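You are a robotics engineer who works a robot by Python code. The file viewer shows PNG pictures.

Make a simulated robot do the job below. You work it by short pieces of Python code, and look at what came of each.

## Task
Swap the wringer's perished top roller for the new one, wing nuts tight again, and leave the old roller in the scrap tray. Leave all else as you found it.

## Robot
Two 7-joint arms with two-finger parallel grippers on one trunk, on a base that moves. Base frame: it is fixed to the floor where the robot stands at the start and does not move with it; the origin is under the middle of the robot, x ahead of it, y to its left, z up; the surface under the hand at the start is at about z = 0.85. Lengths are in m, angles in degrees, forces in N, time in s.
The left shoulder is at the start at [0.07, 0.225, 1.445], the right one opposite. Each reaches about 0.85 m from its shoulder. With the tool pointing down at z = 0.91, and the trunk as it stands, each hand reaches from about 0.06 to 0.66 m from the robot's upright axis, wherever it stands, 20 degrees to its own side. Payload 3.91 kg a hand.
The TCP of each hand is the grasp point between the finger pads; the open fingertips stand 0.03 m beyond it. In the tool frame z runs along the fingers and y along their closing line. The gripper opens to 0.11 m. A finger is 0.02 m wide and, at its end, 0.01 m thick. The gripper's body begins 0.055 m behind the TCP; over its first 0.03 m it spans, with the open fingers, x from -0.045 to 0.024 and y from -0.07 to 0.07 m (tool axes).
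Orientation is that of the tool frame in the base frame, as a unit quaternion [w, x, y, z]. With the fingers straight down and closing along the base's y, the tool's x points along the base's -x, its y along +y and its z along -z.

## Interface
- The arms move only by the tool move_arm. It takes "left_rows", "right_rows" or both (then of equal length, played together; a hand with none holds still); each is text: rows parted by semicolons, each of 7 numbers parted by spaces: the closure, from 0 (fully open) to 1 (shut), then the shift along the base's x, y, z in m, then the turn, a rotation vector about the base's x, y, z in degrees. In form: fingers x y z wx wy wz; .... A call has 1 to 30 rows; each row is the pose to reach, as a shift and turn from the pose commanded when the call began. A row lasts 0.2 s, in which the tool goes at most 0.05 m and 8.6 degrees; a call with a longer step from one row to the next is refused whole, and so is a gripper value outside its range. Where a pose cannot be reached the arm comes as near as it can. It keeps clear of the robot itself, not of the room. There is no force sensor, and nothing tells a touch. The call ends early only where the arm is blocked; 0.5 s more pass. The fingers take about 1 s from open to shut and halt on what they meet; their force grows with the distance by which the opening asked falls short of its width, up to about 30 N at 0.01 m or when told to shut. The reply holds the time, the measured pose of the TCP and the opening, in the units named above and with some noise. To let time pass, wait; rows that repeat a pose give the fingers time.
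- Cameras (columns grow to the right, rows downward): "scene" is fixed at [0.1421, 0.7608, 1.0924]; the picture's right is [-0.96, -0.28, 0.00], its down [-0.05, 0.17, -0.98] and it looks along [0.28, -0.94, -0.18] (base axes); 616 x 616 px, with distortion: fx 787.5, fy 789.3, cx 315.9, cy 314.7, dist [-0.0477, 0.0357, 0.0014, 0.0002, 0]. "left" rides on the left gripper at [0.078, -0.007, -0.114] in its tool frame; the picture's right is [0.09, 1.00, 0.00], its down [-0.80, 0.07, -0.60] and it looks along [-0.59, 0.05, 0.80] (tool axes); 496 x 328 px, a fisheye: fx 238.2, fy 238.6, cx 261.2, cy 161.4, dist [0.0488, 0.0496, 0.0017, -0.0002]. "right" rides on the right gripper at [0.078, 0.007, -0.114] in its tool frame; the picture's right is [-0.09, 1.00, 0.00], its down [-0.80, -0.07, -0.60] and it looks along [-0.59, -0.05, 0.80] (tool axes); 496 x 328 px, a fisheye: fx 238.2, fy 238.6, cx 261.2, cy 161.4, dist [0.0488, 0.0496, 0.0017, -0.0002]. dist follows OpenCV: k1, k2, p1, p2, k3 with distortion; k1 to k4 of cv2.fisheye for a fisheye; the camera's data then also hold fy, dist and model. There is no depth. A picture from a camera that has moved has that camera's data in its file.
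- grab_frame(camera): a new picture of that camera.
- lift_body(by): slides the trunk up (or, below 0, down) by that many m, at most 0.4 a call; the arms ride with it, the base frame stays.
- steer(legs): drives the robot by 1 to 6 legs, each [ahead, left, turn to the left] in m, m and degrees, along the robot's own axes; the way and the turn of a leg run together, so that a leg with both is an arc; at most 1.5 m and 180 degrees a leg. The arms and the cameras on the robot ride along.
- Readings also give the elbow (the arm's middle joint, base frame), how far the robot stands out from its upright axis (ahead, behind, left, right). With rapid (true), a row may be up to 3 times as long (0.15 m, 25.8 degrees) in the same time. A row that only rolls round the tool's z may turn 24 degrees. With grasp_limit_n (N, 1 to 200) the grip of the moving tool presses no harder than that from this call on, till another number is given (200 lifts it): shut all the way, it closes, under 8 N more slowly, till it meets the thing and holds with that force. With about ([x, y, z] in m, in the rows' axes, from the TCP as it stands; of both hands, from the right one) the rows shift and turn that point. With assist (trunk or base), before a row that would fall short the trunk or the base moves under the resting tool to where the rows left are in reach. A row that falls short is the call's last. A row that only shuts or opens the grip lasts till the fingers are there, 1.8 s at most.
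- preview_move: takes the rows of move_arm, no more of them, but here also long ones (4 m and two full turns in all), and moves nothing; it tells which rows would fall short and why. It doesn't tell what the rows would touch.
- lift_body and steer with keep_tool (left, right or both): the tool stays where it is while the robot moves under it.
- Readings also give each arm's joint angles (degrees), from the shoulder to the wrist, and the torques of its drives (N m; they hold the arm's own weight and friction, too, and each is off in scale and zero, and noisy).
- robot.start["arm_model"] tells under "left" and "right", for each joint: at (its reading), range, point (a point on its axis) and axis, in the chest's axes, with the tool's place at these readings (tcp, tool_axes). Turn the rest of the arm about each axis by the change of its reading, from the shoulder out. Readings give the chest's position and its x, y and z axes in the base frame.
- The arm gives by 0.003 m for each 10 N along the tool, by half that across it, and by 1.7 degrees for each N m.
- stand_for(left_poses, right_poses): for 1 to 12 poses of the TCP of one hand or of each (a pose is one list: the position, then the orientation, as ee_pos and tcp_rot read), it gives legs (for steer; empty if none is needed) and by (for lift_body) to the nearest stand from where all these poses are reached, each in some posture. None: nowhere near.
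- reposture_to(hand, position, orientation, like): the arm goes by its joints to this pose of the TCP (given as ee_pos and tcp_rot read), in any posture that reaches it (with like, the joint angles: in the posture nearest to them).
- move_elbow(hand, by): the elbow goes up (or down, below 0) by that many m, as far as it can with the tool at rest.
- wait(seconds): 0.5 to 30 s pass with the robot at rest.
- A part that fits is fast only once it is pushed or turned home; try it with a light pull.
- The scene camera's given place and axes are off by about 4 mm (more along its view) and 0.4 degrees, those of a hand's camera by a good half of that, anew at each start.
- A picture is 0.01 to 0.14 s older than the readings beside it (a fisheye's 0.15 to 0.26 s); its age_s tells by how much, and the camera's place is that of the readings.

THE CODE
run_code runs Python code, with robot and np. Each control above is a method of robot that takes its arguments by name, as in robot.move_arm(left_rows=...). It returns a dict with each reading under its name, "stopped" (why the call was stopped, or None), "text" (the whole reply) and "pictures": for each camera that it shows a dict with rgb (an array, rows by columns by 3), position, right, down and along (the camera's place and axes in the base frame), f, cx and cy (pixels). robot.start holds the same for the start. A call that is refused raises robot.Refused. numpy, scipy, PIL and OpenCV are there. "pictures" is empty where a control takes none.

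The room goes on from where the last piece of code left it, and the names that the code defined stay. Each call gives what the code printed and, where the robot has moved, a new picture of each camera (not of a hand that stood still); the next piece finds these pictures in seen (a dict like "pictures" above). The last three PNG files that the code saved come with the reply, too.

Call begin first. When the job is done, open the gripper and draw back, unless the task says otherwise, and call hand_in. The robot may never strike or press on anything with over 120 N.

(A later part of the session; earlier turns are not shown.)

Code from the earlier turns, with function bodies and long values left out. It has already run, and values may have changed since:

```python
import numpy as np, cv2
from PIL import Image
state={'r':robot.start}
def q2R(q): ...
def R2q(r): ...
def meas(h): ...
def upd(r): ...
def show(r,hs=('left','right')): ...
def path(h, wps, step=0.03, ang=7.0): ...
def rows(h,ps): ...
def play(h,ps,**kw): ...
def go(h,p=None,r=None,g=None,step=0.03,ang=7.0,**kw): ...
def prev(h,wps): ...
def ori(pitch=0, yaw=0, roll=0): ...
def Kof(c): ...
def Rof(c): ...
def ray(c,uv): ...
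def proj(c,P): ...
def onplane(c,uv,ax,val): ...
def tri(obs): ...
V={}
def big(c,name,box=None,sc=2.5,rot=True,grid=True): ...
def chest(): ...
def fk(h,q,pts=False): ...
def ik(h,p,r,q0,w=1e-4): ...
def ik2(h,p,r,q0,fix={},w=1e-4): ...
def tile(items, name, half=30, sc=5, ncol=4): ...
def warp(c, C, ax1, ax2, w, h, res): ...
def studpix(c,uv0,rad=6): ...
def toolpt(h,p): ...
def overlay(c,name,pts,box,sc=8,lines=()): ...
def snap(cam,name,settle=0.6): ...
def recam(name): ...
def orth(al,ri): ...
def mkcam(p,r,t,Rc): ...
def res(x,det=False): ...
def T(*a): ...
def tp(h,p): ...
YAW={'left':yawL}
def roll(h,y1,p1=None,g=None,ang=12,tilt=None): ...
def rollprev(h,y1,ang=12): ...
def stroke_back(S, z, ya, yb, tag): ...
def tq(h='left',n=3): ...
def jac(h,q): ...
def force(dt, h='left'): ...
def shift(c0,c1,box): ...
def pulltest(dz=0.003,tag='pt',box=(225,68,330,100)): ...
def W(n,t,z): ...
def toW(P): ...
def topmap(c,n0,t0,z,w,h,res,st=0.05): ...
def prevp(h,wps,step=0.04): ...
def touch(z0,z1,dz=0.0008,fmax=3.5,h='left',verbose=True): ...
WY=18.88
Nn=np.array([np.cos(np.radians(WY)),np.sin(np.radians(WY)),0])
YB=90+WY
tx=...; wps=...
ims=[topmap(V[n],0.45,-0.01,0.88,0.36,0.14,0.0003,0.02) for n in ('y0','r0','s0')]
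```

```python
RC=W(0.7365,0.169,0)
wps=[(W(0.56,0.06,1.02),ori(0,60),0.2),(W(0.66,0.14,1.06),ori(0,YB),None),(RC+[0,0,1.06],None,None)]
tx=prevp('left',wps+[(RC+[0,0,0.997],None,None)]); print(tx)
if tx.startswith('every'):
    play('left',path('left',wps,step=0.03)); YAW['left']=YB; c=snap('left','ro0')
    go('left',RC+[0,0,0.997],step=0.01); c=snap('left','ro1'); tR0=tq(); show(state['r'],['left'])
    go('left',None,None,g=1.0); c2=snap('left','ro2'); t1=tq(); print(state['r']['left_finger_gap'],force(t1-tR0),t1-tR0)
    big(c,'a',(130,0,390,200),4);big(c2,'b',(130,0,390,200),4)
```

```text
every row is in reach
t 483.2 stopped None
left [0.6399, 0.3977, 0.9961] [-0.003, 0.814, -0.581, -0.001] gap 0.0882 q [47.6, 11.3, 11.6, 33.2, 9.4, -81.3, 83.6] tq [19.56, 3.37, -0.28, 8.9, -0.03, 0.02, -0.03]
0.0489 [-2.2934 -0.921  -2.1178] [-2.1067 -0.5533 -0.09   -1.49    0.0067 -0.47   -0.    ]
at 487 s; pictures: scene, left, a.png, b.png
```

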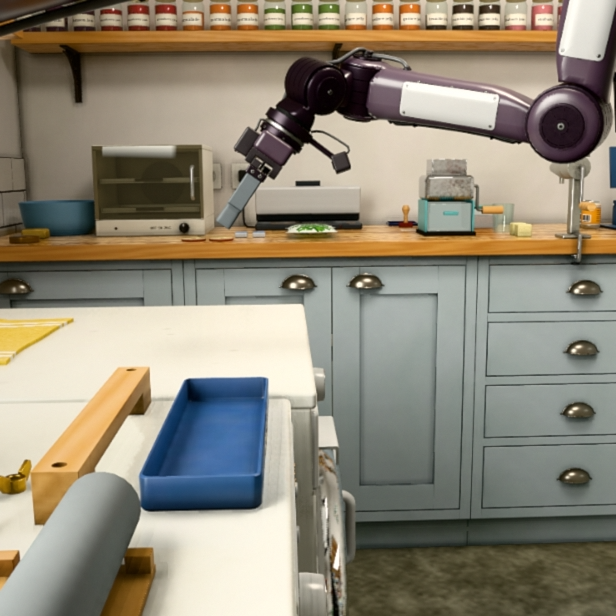

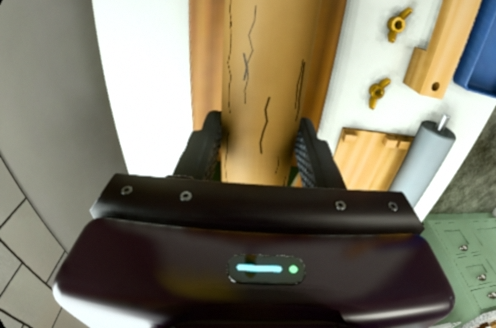

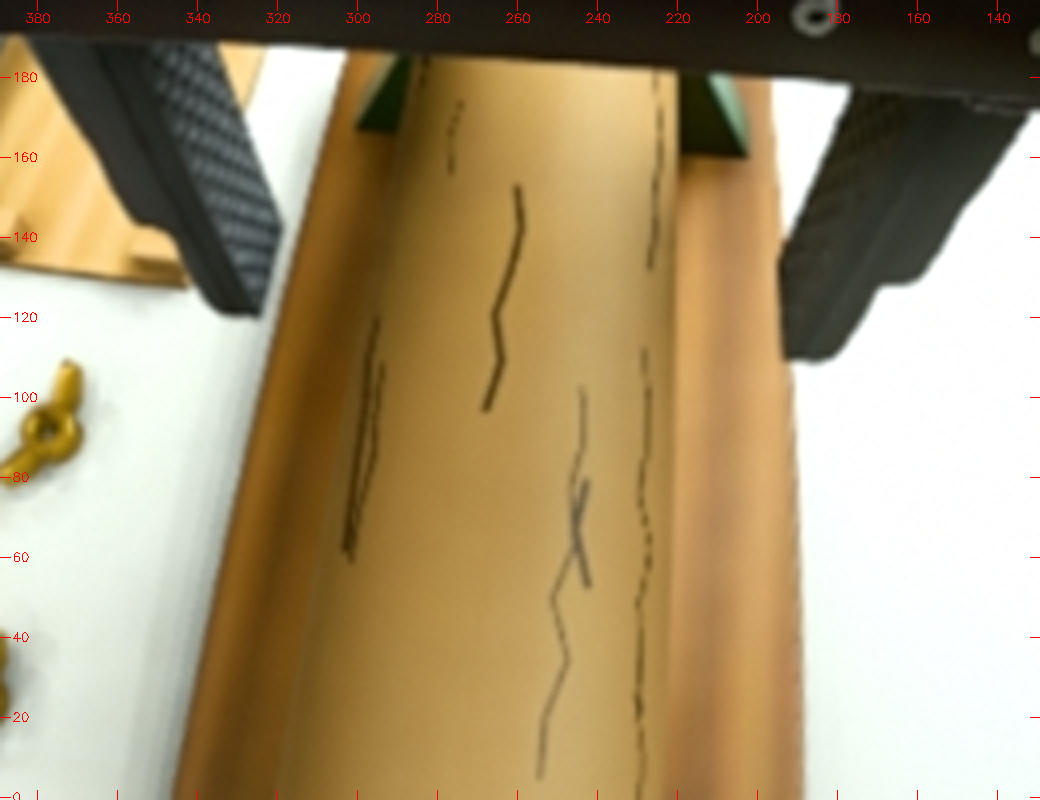

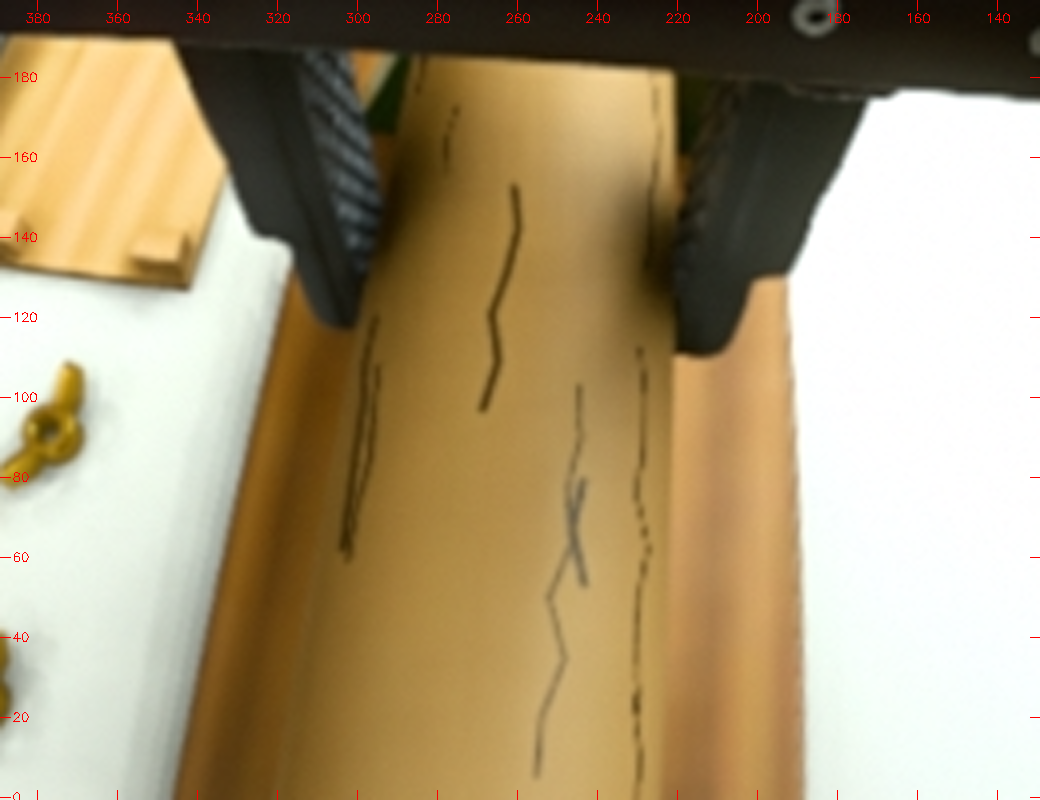

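```python
ok=True
for z in (1.002,1.010,1.025,1.06):
    go('left',RC+[0,0,z],step=0.005); t1=tq(n=2); F=force(t1-tR0); print(z,F,t1,state['r']['left_finger_gap'])
    if np.linalg.norm(F)>15: ok=False; break
c=snap('left','ro3'); big(c,'a',(130,0,390,200),4)
TP=W(0.444,-0.007,0)
wps=[(W(0.64,0.12,1.055),None,None),(W(0.54,0.04,1.0),None,None),(TP+[0,0,0.96],None,None)]
print(prevp('left',wps+[(TP+[0,0,0.9],None,None)]))
```

```text
1.002 [-0.1984  0.1028  6.2537] [22.61   4.28  -0.31  11.09  -0.01  -0.01  -0.055] 0.0489
1.01 [-0.3202  0.1311  6.1398] [22.505  4.315 -0.205 11.03  -0.015 -0.03  -0.025] 0.0489
1.025 [-0.2095  0.0132  6.2477] [22.385  4.18  -0.29  11.275 -0.015 -0.015 -0.02 ] 0.0489
1.06 [-0.3092  0.0243  6.2637] [22.38   4.14  -0.075 11.275 -0.015 -0.03  -0.03 ] 0.0489
every row is in reach
at 495 s; pictures: scene, left, a.png
```

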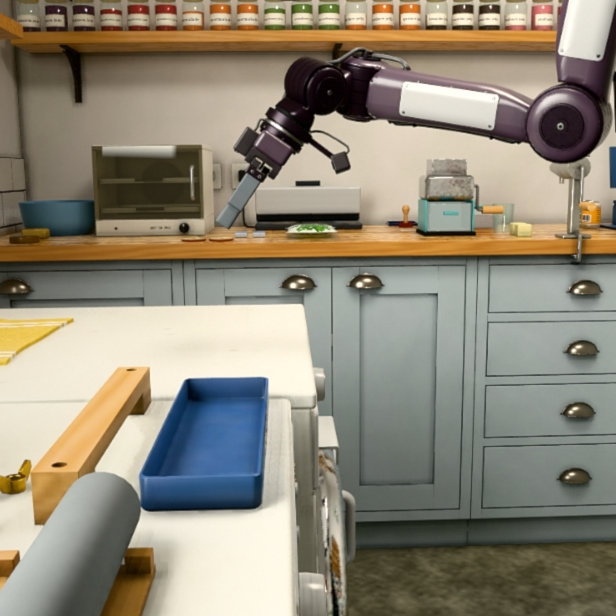

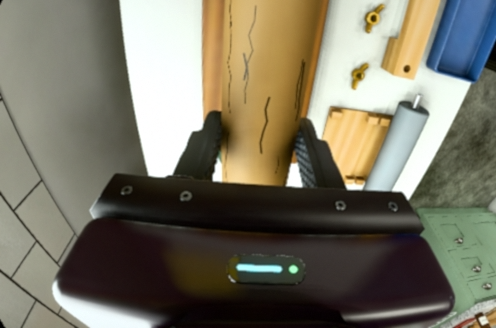

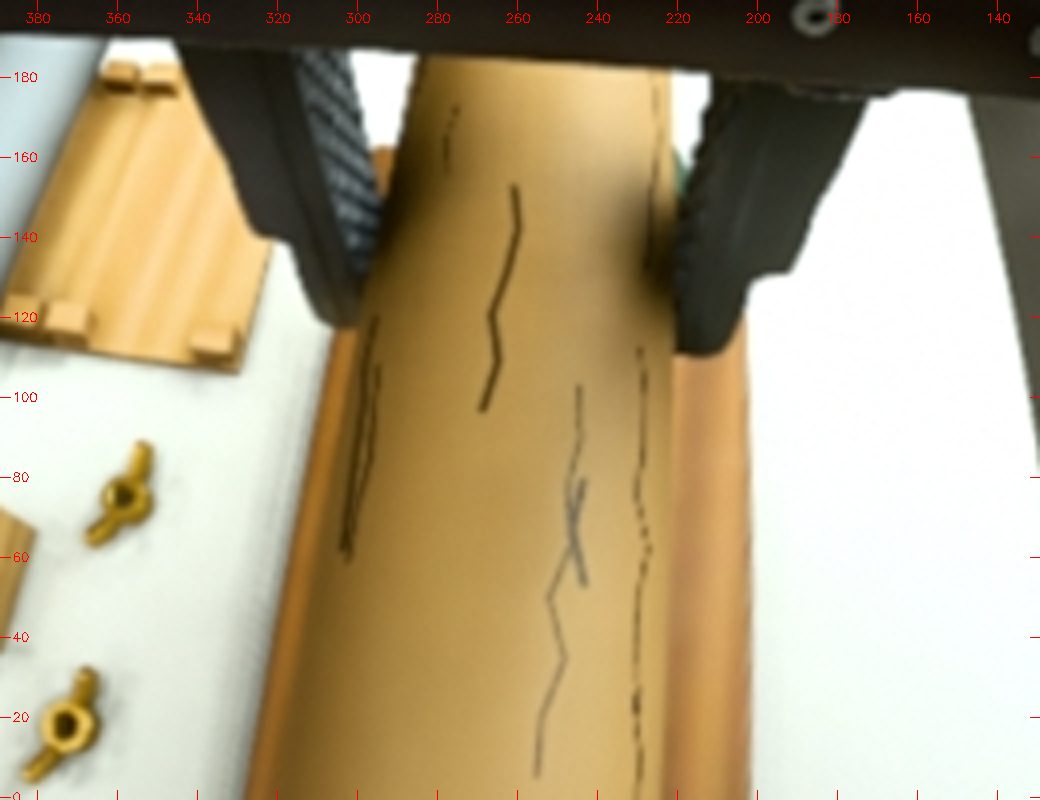

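```python
play('left',path('left',wps,step=0.015)); c=snap('left','ro4'); show(state['r'],['left']); snap('scene','sR0')
go('left',TP+[0,0,0.93],step=0.01); c=snap('left','ro5'); cs=snap('scene','sR1')
big(c,'a',(130,0,390,200),4); big(cs,'b',(100,300,320,540),4,rot=False)
```

```text
t 502.3 stopped None
left [0.421, 0.1372, 0.9603] [-0.001, 0.814, -0.58, -0.003] gap 0.0489 q [-2.5, 3.2, -20.3, 98.0, 21.8, -95.0, 107.6] tq [10.12, -2.09, 0.42, 11.27, 0.0, -0.04, -0.04]
at 505 s; pictures: scene, left, a.png, b.png
```

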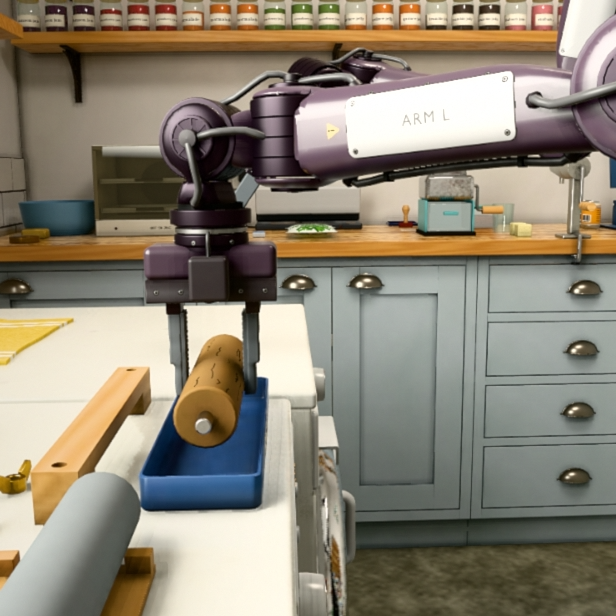

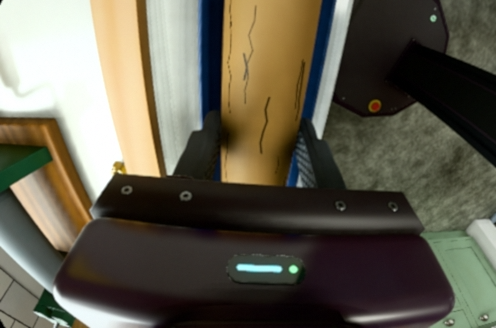

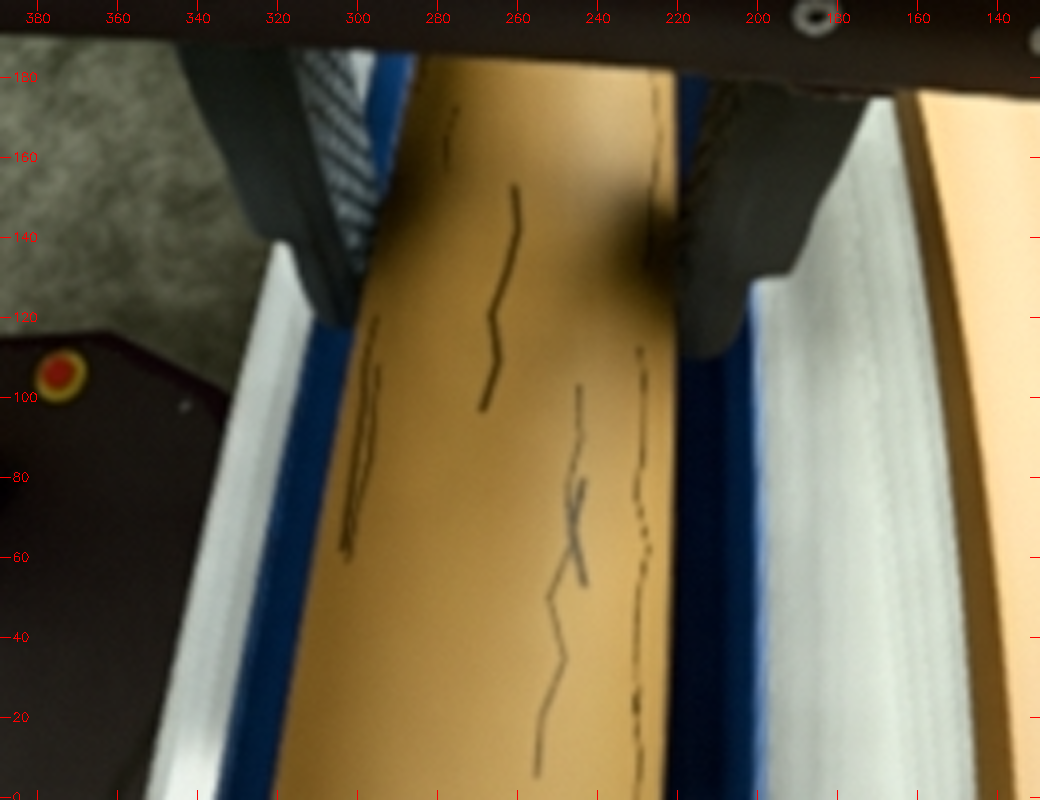

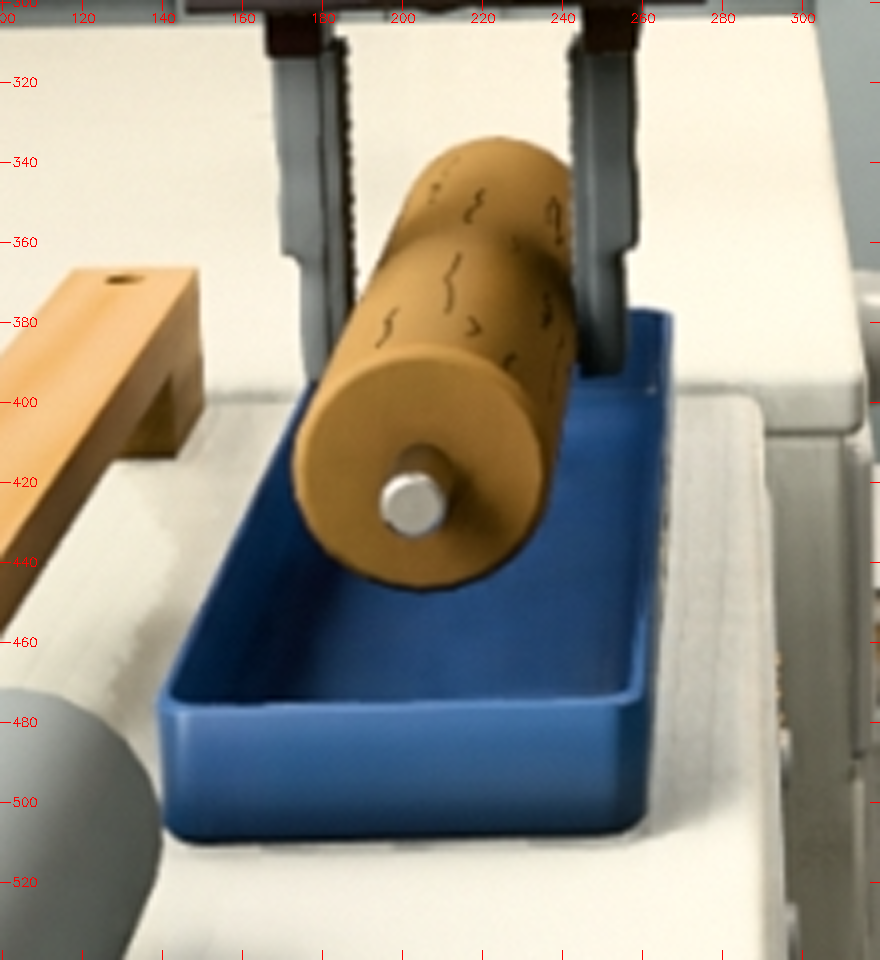

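```python
z,out=touch(0.906,0.892,dz=0.001,fmax=5.5); cs=snap('scene','sR2'); big(cs,'b',(100,300,320,540),4,rot=False)
```

```text
0.905 [ 0.1043  0.0803 -0.1474] 0.9059
0.904 [ 0.0122  0.1458 -0.0347] 0.905
0.903 [-0.1076  0.2474 -0.0148] 0.9015
0.902 [ 0.1569 -0.2115 -0.4396] 0.9019
0.901 [ 0.1296  0.0272 -0.3529] 0.9013
0.9 [-0.0133 -0.2389  0.0562] 0.9003
0.899 [ 0.0459  0.0566 -0.1134] 0.8998
0.898 [ 0.0563  0.214  -4.2722] 0.8997
0.897 [ 2.3936  0.4823 -8.6616] 0.9001
at 522 s; pictures: scene, left, b.png
```

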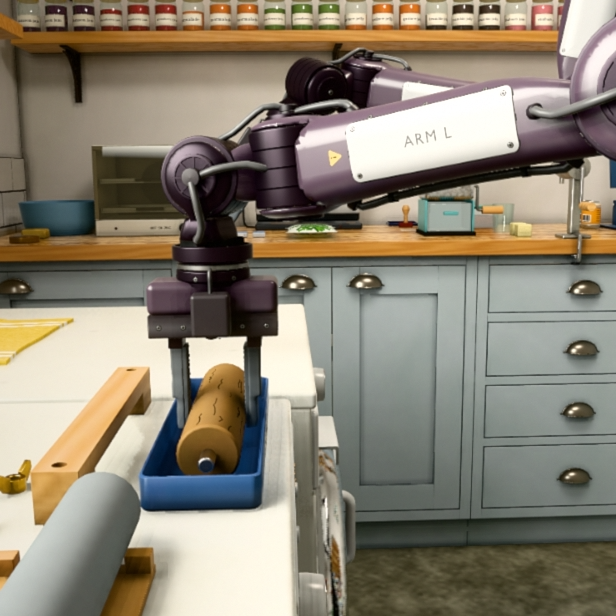

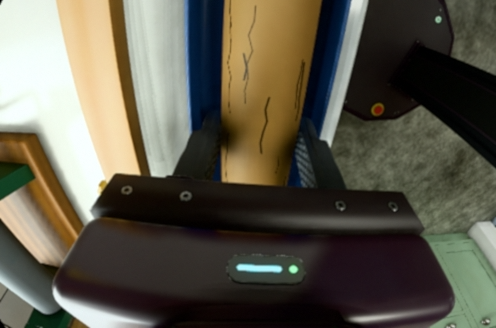

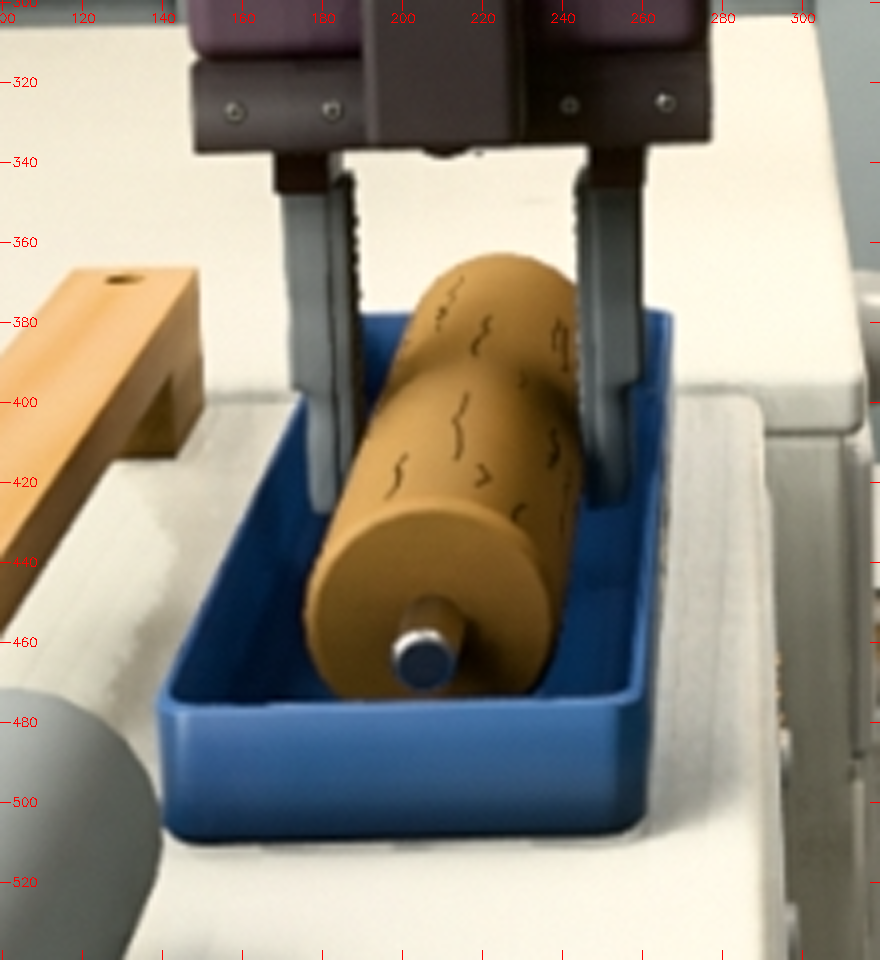

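```python
go('left',TP+[0,0,0.8975]); go('left',None,None,g=0.5); upd(robot.wait(seconds=0.5))
go('left',TP+[0,0,0.965],step=0.01); cs=snap('scene','sR3'); big(cs,'c',(100,300,320,540),3,rot=False)
wps=[(W(0.50,0.21,0.975),None,0.1)]
tx=prevp('left',wps); print(tx)
if tx.startswith('every'):
    play('left',path('left',wps,step=0.03)); c=snap('left','y1'); show(state['r'],['left'])
    wps=[(W(0.50,0.385,0.975),None,None)]; tx=prevp('left',wps); print(tx)
    if tx.startswith('every'):
        play('left',path('left',wps,step=0.03)); c=snap('left','y2'); show(state['r'],['left'])
        big(V['y1'],'a',(180,30,340,190),5); big(V['y2'],'b',(180,30,340,190),5)
```

```text
every row is in reach
t 528.8 stopped None
left [0.4019, 0.361, 0.9751] [0.001, 0.814, -0.581, -0.003] gap 0.099 q [-4.6, 0.8, 17.2, 100.7, 16.8, -96.9, 75.3] tq [7.03, 3.12, 0.33, 8.99, 0.03, -0.01, -0.01]
every row is in reach
t 531.6 stopped None
left [0.3482, 0.5259, 0.9738] [0.001, 0.814, -0.581, -0.003] gap 0.099 q [3.0, 4.7, 44.3, 90.5, 10.6, -96.0, 54.1] tq [7.32, 6.85, 0.09, 8.92, -0.03, -0.04, -0.04]
at 532 s; pictures: scene, left, c.png, a.png, b.png
```

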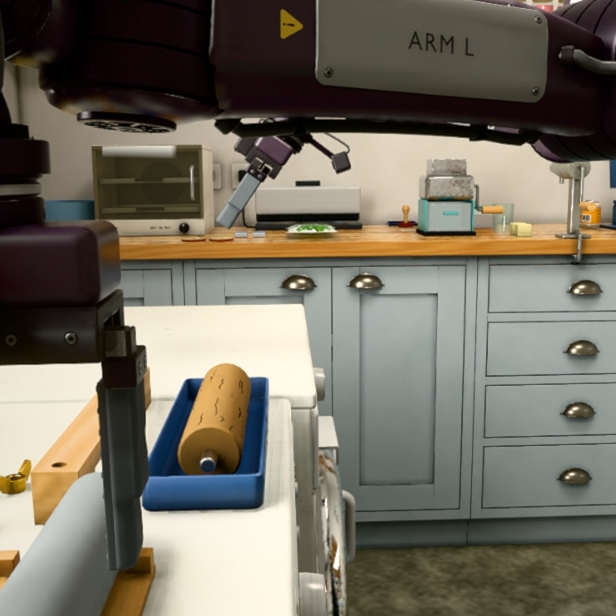

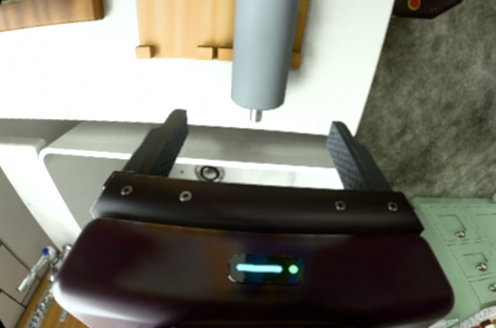

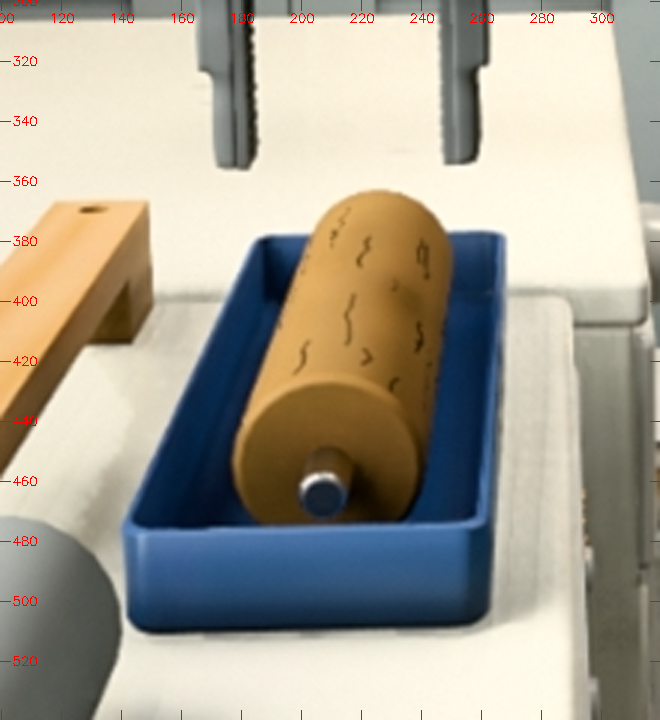

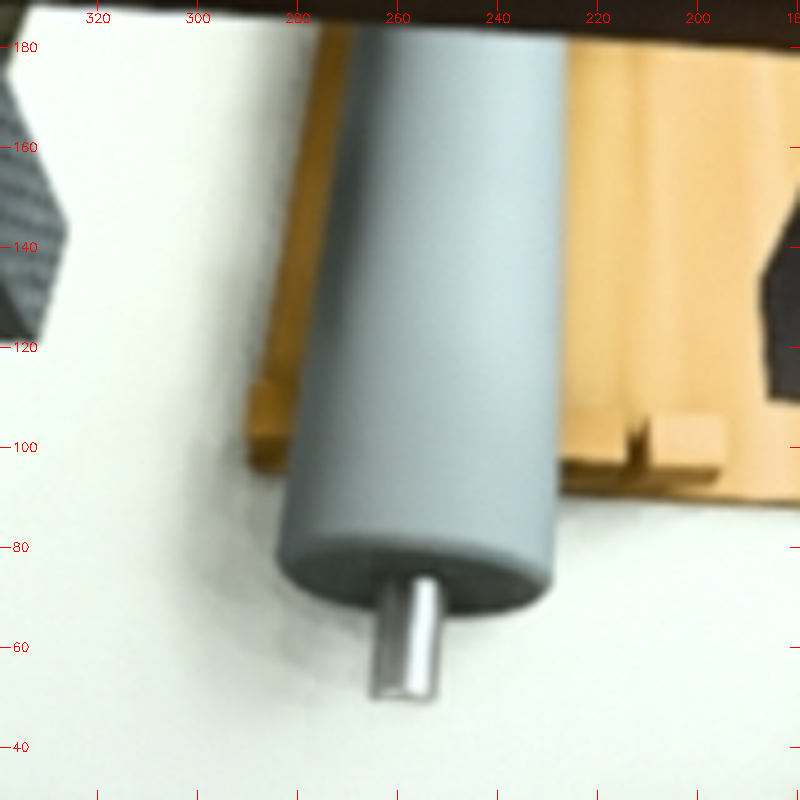

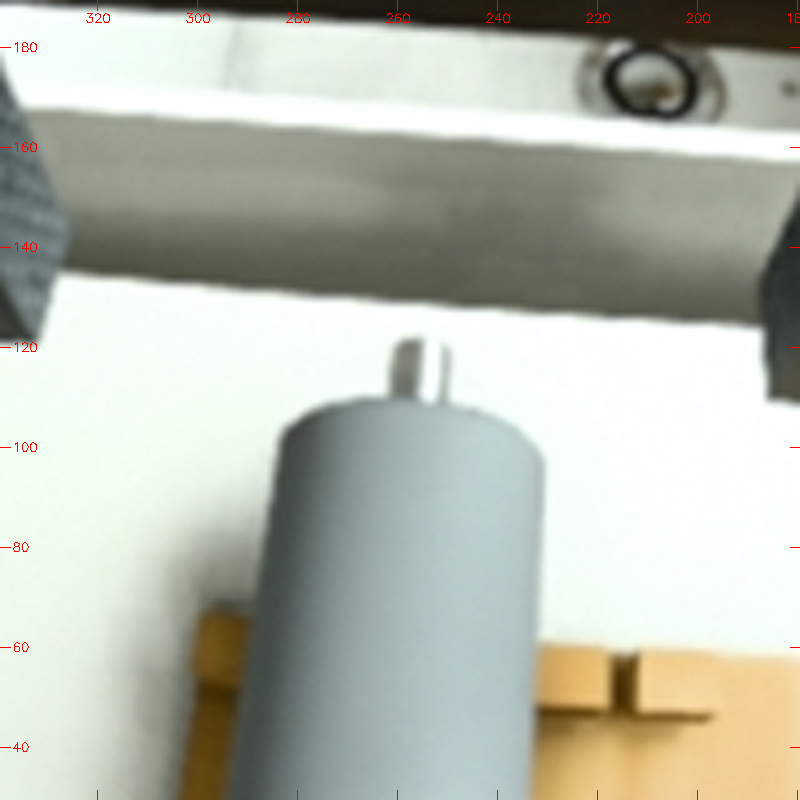

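```python
for z in (0.876,0.880,0.884,0.888):
    a=toW(onplane(V['y1'],(258.5,50.3),2,z)); b=toW(onplane(V['y2'],(255.3,119.5),2,z)); a2=toW(onplane(V['y1'],(256.6,74.5),2,z)); b2=toW(onplane(V['y2'],(257,98.5),2,z))
    w=np.linalg.norm(onplane(V['y1'],(284.2,77.5),2,z)-onplane(V['y1'],(229,72),2,z))
    print(z,a,b,b[1]-a[1],(a+b)/2,a2,b2,b2[1]-a2[1],(a2+b2)/2,w)
ims=[topmap(V[n],0.505,0.29,0.882,0.30,0.09,0.00025,0.01) for n in ('y1','y2','w1','l0')]
Image.fromarray(np.vstack(ims)).save('a.png')
```

```text
0.876 [0.504  0.1712 0.876 ] [0.5013 0.4145 0.876 ] 0.24332474146341176 [0.5027 0.2929 0.876 ] [0.5038 0.1935 0.876 ] [0.5015 0.392  0.876 ] 0.19852895681921184 [0.5027 0.2928 0.876 ] 0.05061902155076838
0.88 [0.5041 0.1705 0.88  ] [0.5014 0.4126 0.88  ] 0.24205132501495474 [0.5027 0.2915 0.88  ] [0.5039 0.1924 0.88  ] [0.5016 0.3905 0.88  ] 0.1980904310379666 [0.5027 0.2914 0.88  ] 0.04967559910573697
0.884 [0.5041 0.1698 0.884 ] [0.5015 0.4106 0.884 ] 0.24077790856649775 [0.5028 0.2902 0.884 ] [0.5039 0.1912 0.884 ] [0.5016 0.3889 0.884 ] 0.19765190525672147 [0.5028 0.2901 0.884 ] 0.04873217666070554
0.888 [0.5041 0.1691 0.888 ] [0.5015 0.4086 0.888 ] 0.23950449211804067 [0.5028 0.2888 0.888 ] [0.5039 0.1901 0.888 ] [0.5017 0.3873 0.888 ] 0.19721337947547624 [0.5028 0.2887 0.888 ] 0.04778875421567418
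at 532 s; pictures: a.png
```

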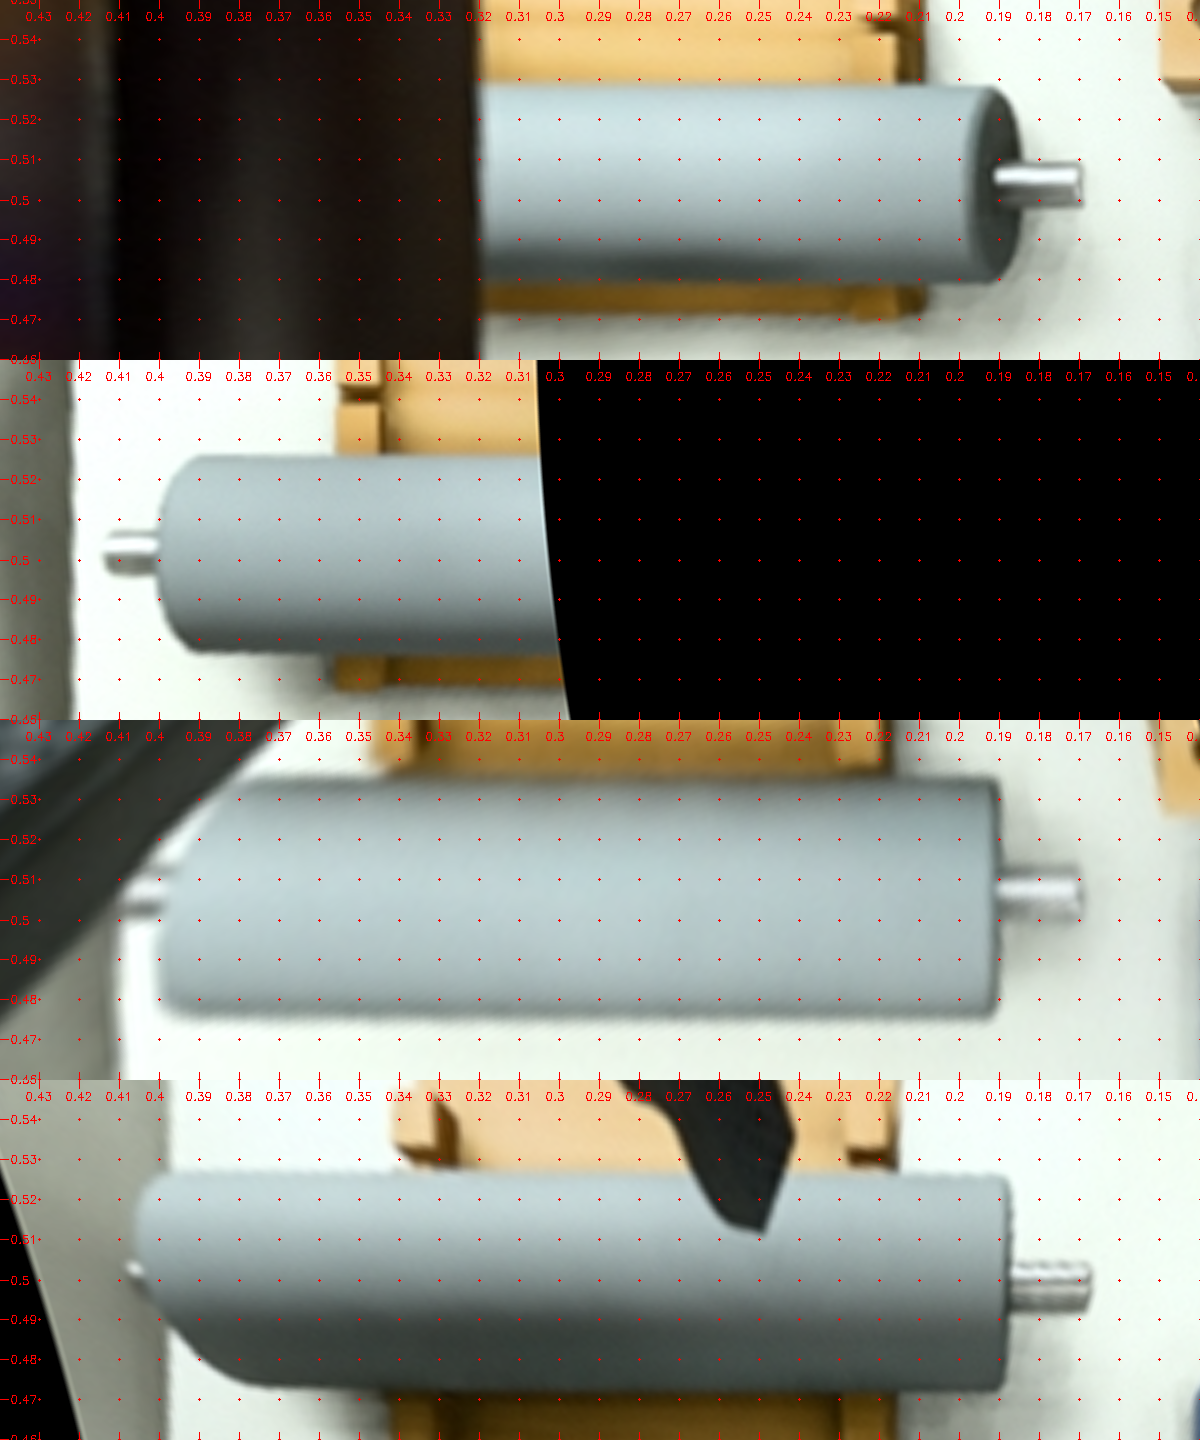

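```python
NR=W(0.5030,0.2903,0)
wps=[(NR+[0,0,0.965],None,0.3),(NR+[0,0,0.904],None,None)]
tx=prevp('left',wps); print(tx)
if tx.startswith('every'):
    go('left',NR+[0,0,0.965],g=0.3); go('left',NR+[0,0,0.904],step=0.01); c=snap('left','rn0'); t0=tq()
    go('left',None,None,g=1.0); c1=snap('left','rn1'); t1=tq(); print(state['r']['left_finger_gap'],force(t1-t0))
    go('left',NR+[0,0,0.91],step=0.003); print(force(tq()-t0))
    go('left',NR+[0,0,0.96],step=0.008); c2=snap('left','rn2'); print(force(tq()-t0)); show(state['r'],['left'])
    ims=[cv2.resize(V[n]['rgb'][0:200,160:360],None,fx=3,fy=3,interpolation=cv2.INTER_CUBIC)[::-1,::-1] for n in ('rn0','rn1','rn2','ro4')]
    Image.fromarray(np.vstack([np.hstack(ims[:2]),np.hstack(ims[2:])])).save('a.png')
```

```text
every row is in reach
0.0491 [ 0.0377 -0.2968  0.6842]
[-0.2344 -0.2501  6.6162]
[-0.5789  0.2123  6.192 ]
t 546.6 stopped None
left [0.3812, 0.4377, 0.9604] [0.0, 0.814, -0.581, -0.003] gap 0.0491 q [-1.6, 0.7, 30.2, 95.3, 16.4, -94.4, 62.5] tq [9.15, 5.9, 0.25, 11.14, -0.01, -0.02, -0.06]
at 547 s; pictures: scene, left, a.png
```

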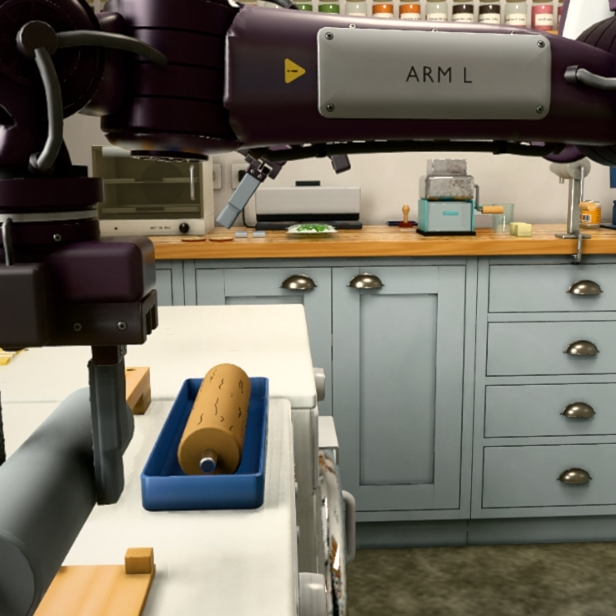

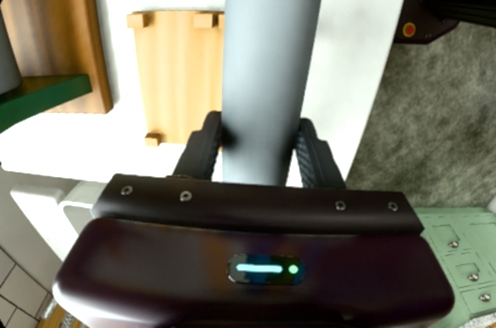

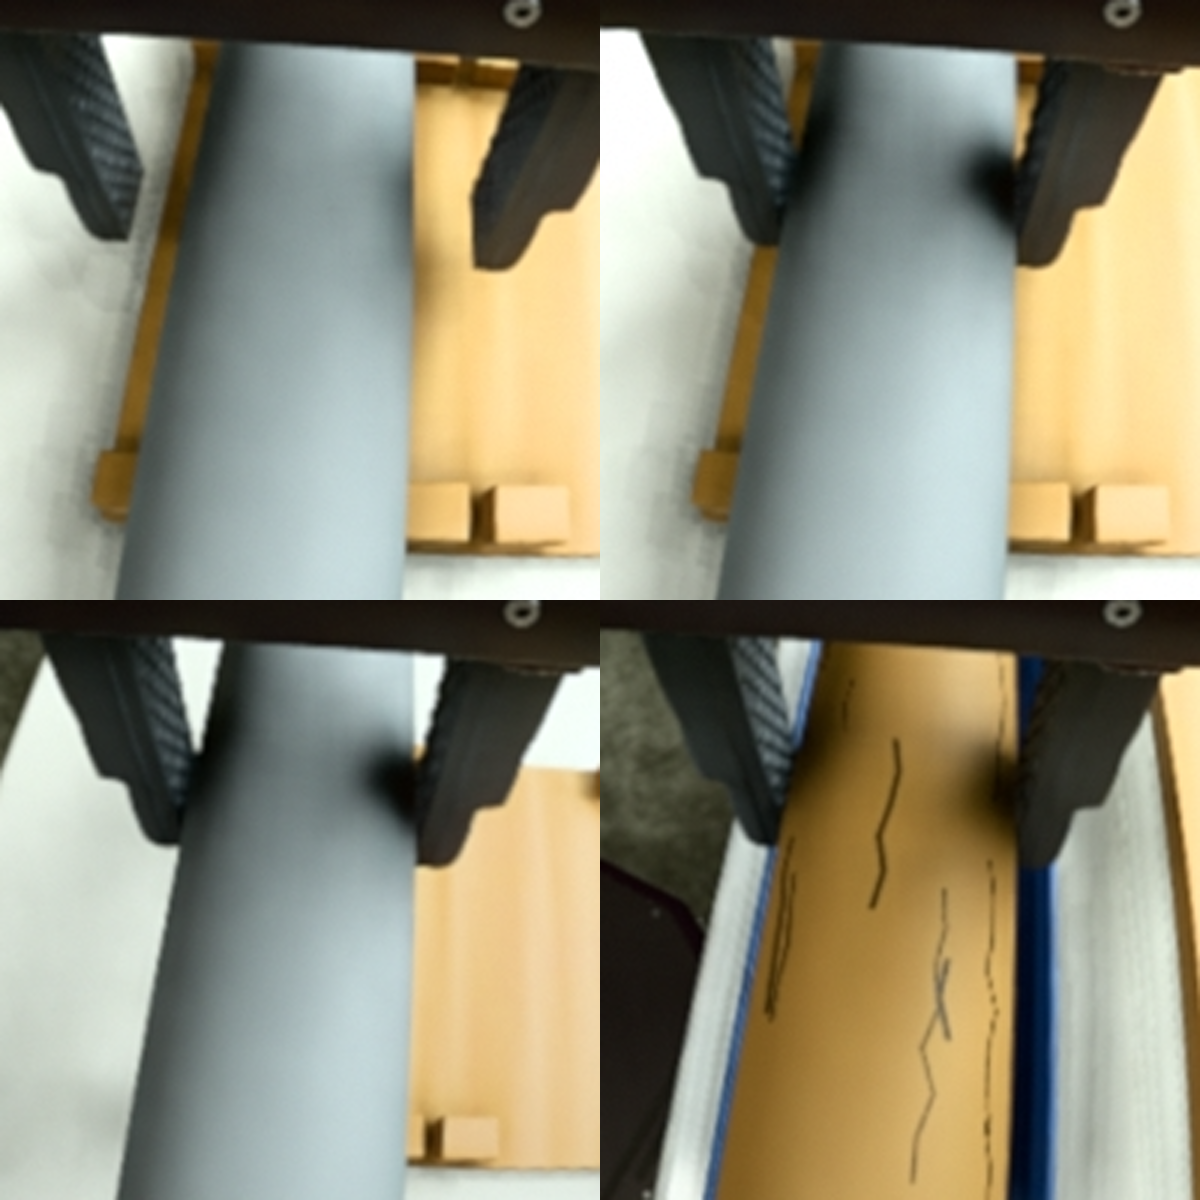

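```python
RC=W(0.7368,0.169,0)
wps=[(W(0.56,0.23,1.01),None,None),(W(0.63,0.18,1.055),None,None),(RC+[0,0,1.055],None,None),(RC+[0,0,1.02],None,None)]
tx=prevp('left',wps); print(tx)
if tx.startswith('every'):
    play('left',path('left',wps[:3],step=0.015)); show(state['r'],['left'])
    OB2=(W(0.655,-0.015,1.03),ori(42,48))
    wr=[(W(0.58,-0.12,1.05),ori(45,50),None),(OB2[0],OB2[1],None)]
    tx=prevp('right',wr); print(tx)
    print([toW(OB2[0]+OB2[1].apply([0,y,0.03])) for y in(-.07,.07)])
```

```text
every row is in reach
t 551.9 stopped None
left [0.6419, 0.3969, 1.0542] [0.0, 0.814, -0.581, -0.003] gap 0.0491 q [45.7, 11.4, 10.1, 45.6, 11.4, -92.3, 82.4] tq [21.89, 3.91, -0.29, 11.45, 0.07, -0.09, -0.02]
every row is in reach
[array([ 0.7066, -0.0664,  1.0077]), array([0.6385, 0.0559, 1.0077])]
at 552 s; pictures: scene, left
```

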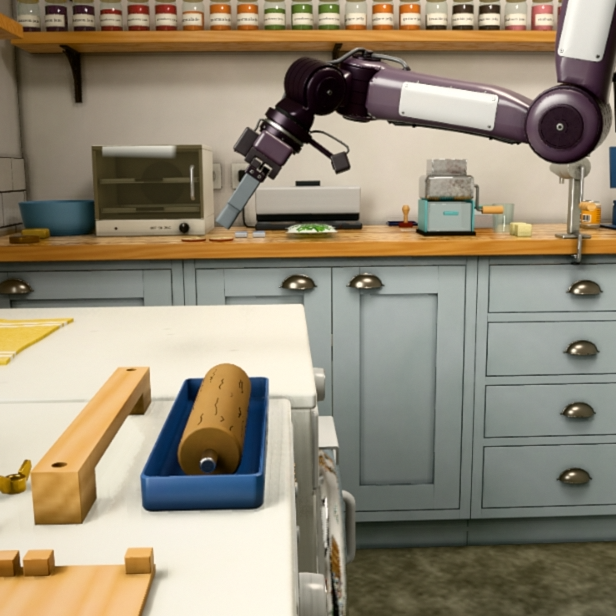

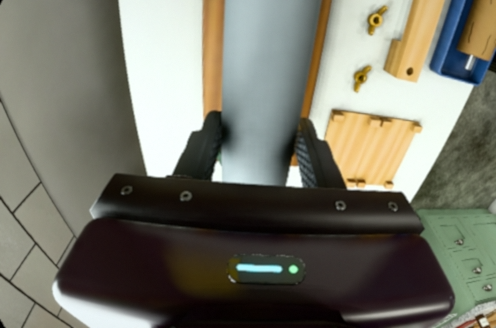

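```python
OB2=(W(0.635,0.025,1.035),ori(38,30))
wr=[(W(0.58,-0.12,1.05),ori(40,35),None),(OB2[0],OB2[1],None)]
tx=prevp('right',wr); print(tx)
if tx.startswith('every'):
    play('right',path('right',wr)); show(state['r'],['right'])
    go('left',RC+[0,0,1.013],step=0.008); tN0=tq()
    c=snap('right','o2'); big(c,'a',(190,70,400,190),6)
```

```text
right hand would fall short: row 12 (row 12: the arm would meet the robot's body; short by 0.01 m and 0.0 degrees; the last pose is in reach with the trunk moved by -0.05 m; with assist the robot looks for a place from which the rows are in reach)
at 552 s; pictures: scene
```

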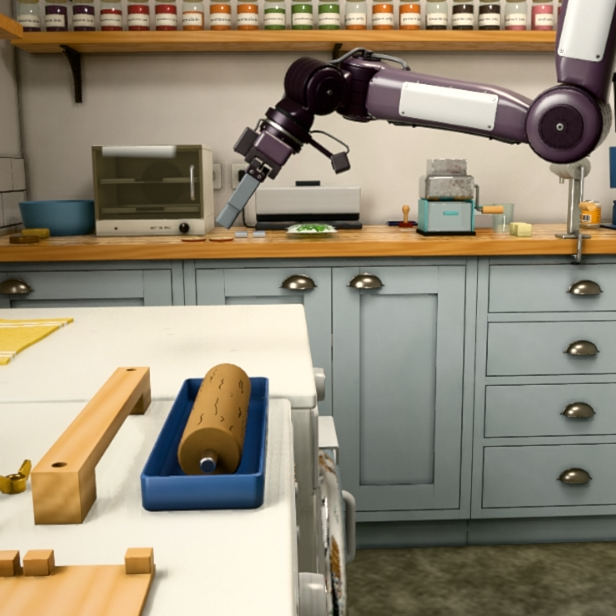

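```python
OB2=(W(0.645,-0.005,1.035),ori(38,35))
wr=[(W(0.58,-0.12,1.05),ori(40,35),None),(OB2[0],OB2[1],None)]
tx=prevp('right',wr); print(tx)
if tx.startswith('every'):
    play('right',path('right',wr)); show(state['r'],['right'])
    tx=prevp('left',[(RC+[0,0,0.995],None,None)]); print(tx)
    go('left',RC+[0,0,1.013],step=0.008); tN0=tq()
    c=snap('right','o2'); big(c,'a',(190,70,400,190),6)
```

```text
every row is in reach
t 557.4 stopped None
right [0.611, 0.2032, 1.0325] [0.311, -0.284, 0.902, 0.099] gap 0.1101 q [46.5, -13.8, -57.5, 44.8, -20.5, -43.3, 47.1] tq [10.52, -6.96, 3.65, 5.94, 0.88, 0.22, -0.01]
every row is in reach
at 562 s; pictures: scene, right, left, a.png
```

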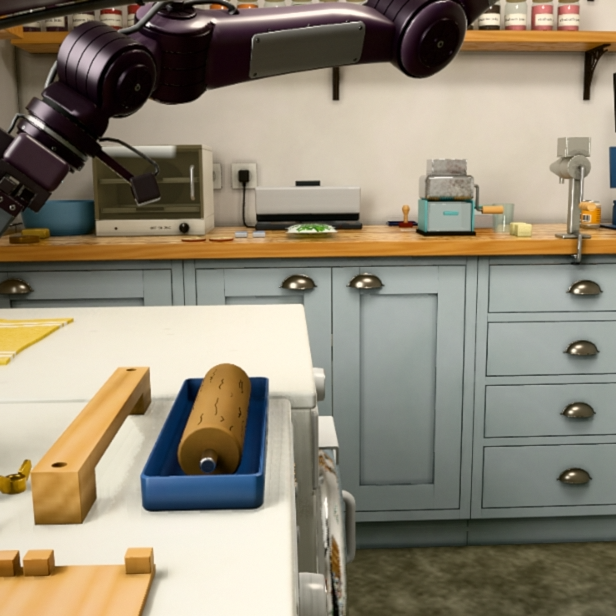

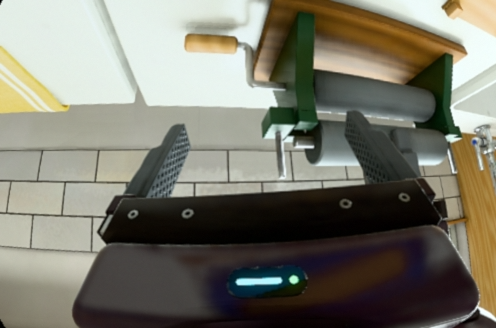

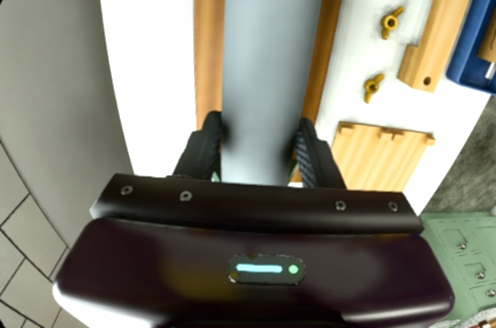

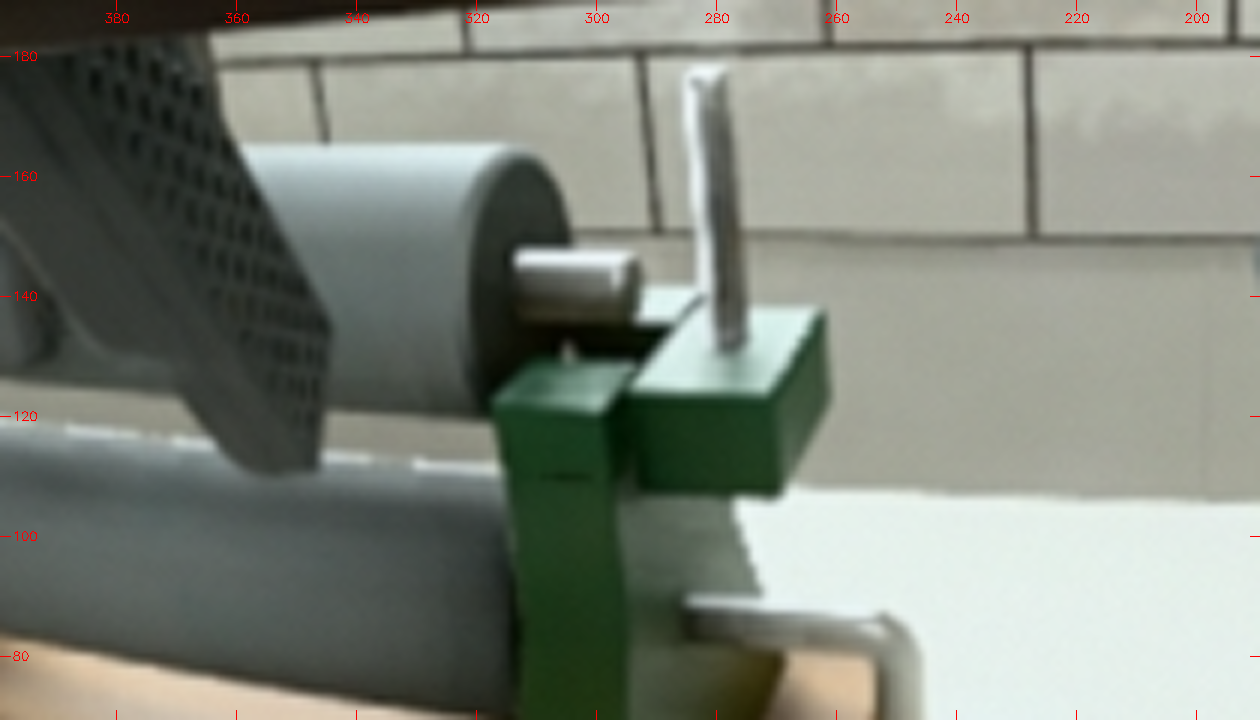

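```python
def onN(c,uv,n):
    d=ray(c,uv); return toW(c['position']+d*(n-c['position']@Nn)/(d@Nn))
c=V['o2']
a=onN(c,(277.5,132.5),0.7358); b=onN(c,(282,177),0.7358); e=onN(c,(295.5,141.3),0.7368); f=onN(c,(313,141.8),0.7368)
print(a,b,e,f,'tip t',e[1]-a[1]+0.032,'face t',f[1]-a[1]+0.032,'z',e[2]-a[2]+0.980)
z,out=touch(1.011,0.990,dz=0.0015,fmax=5.5)
c=snap('right','o3'); big(c,'a',(190,70,400,190),6)
```

```text
[0.7358 0.0336 0.9829] [0.7358 0.0346 1.0298] [0.7368 0.053  0.9916] [0.7368 0.0732 0.9915] tip t 0.05132962339681305 face t 0.07157857912638825 z 0.9887417283796239
1.0095 [ 0.1335 -0.1994 -0.095 ] 1.0105
1.008 [ 0.2395 -0.1689 -0.1752] 1.0082
1.0065 [ 0.0971 -0.1542  0.1082] 1.0065
1.005 [ 0.3597 -0.4958  0.0476] 1.0044
1.0035 [ 0.0958 -0.3528 -0.0291] 1.0046
1.002 [ 0.2768 -0.0628 -0.2387] 1.0028
1.0005 [ 2.2583  0.2729 -0.2981] 1.0004
0.999 [ 4.3414  0.3968 -2.5349] 1.0004
0.9975 [1.6948 0.6469 0.0725] 0.998
0.996 [ 4.5481  0.993  -3.1014] 0.9972
0.9945 [ 4.9141  1.0372 -5.1914] 0.9971
0.993 [ 5.6833  1.154  -6.8279] 0.9971
at 582 s; pictures: scene, left, a.png
```

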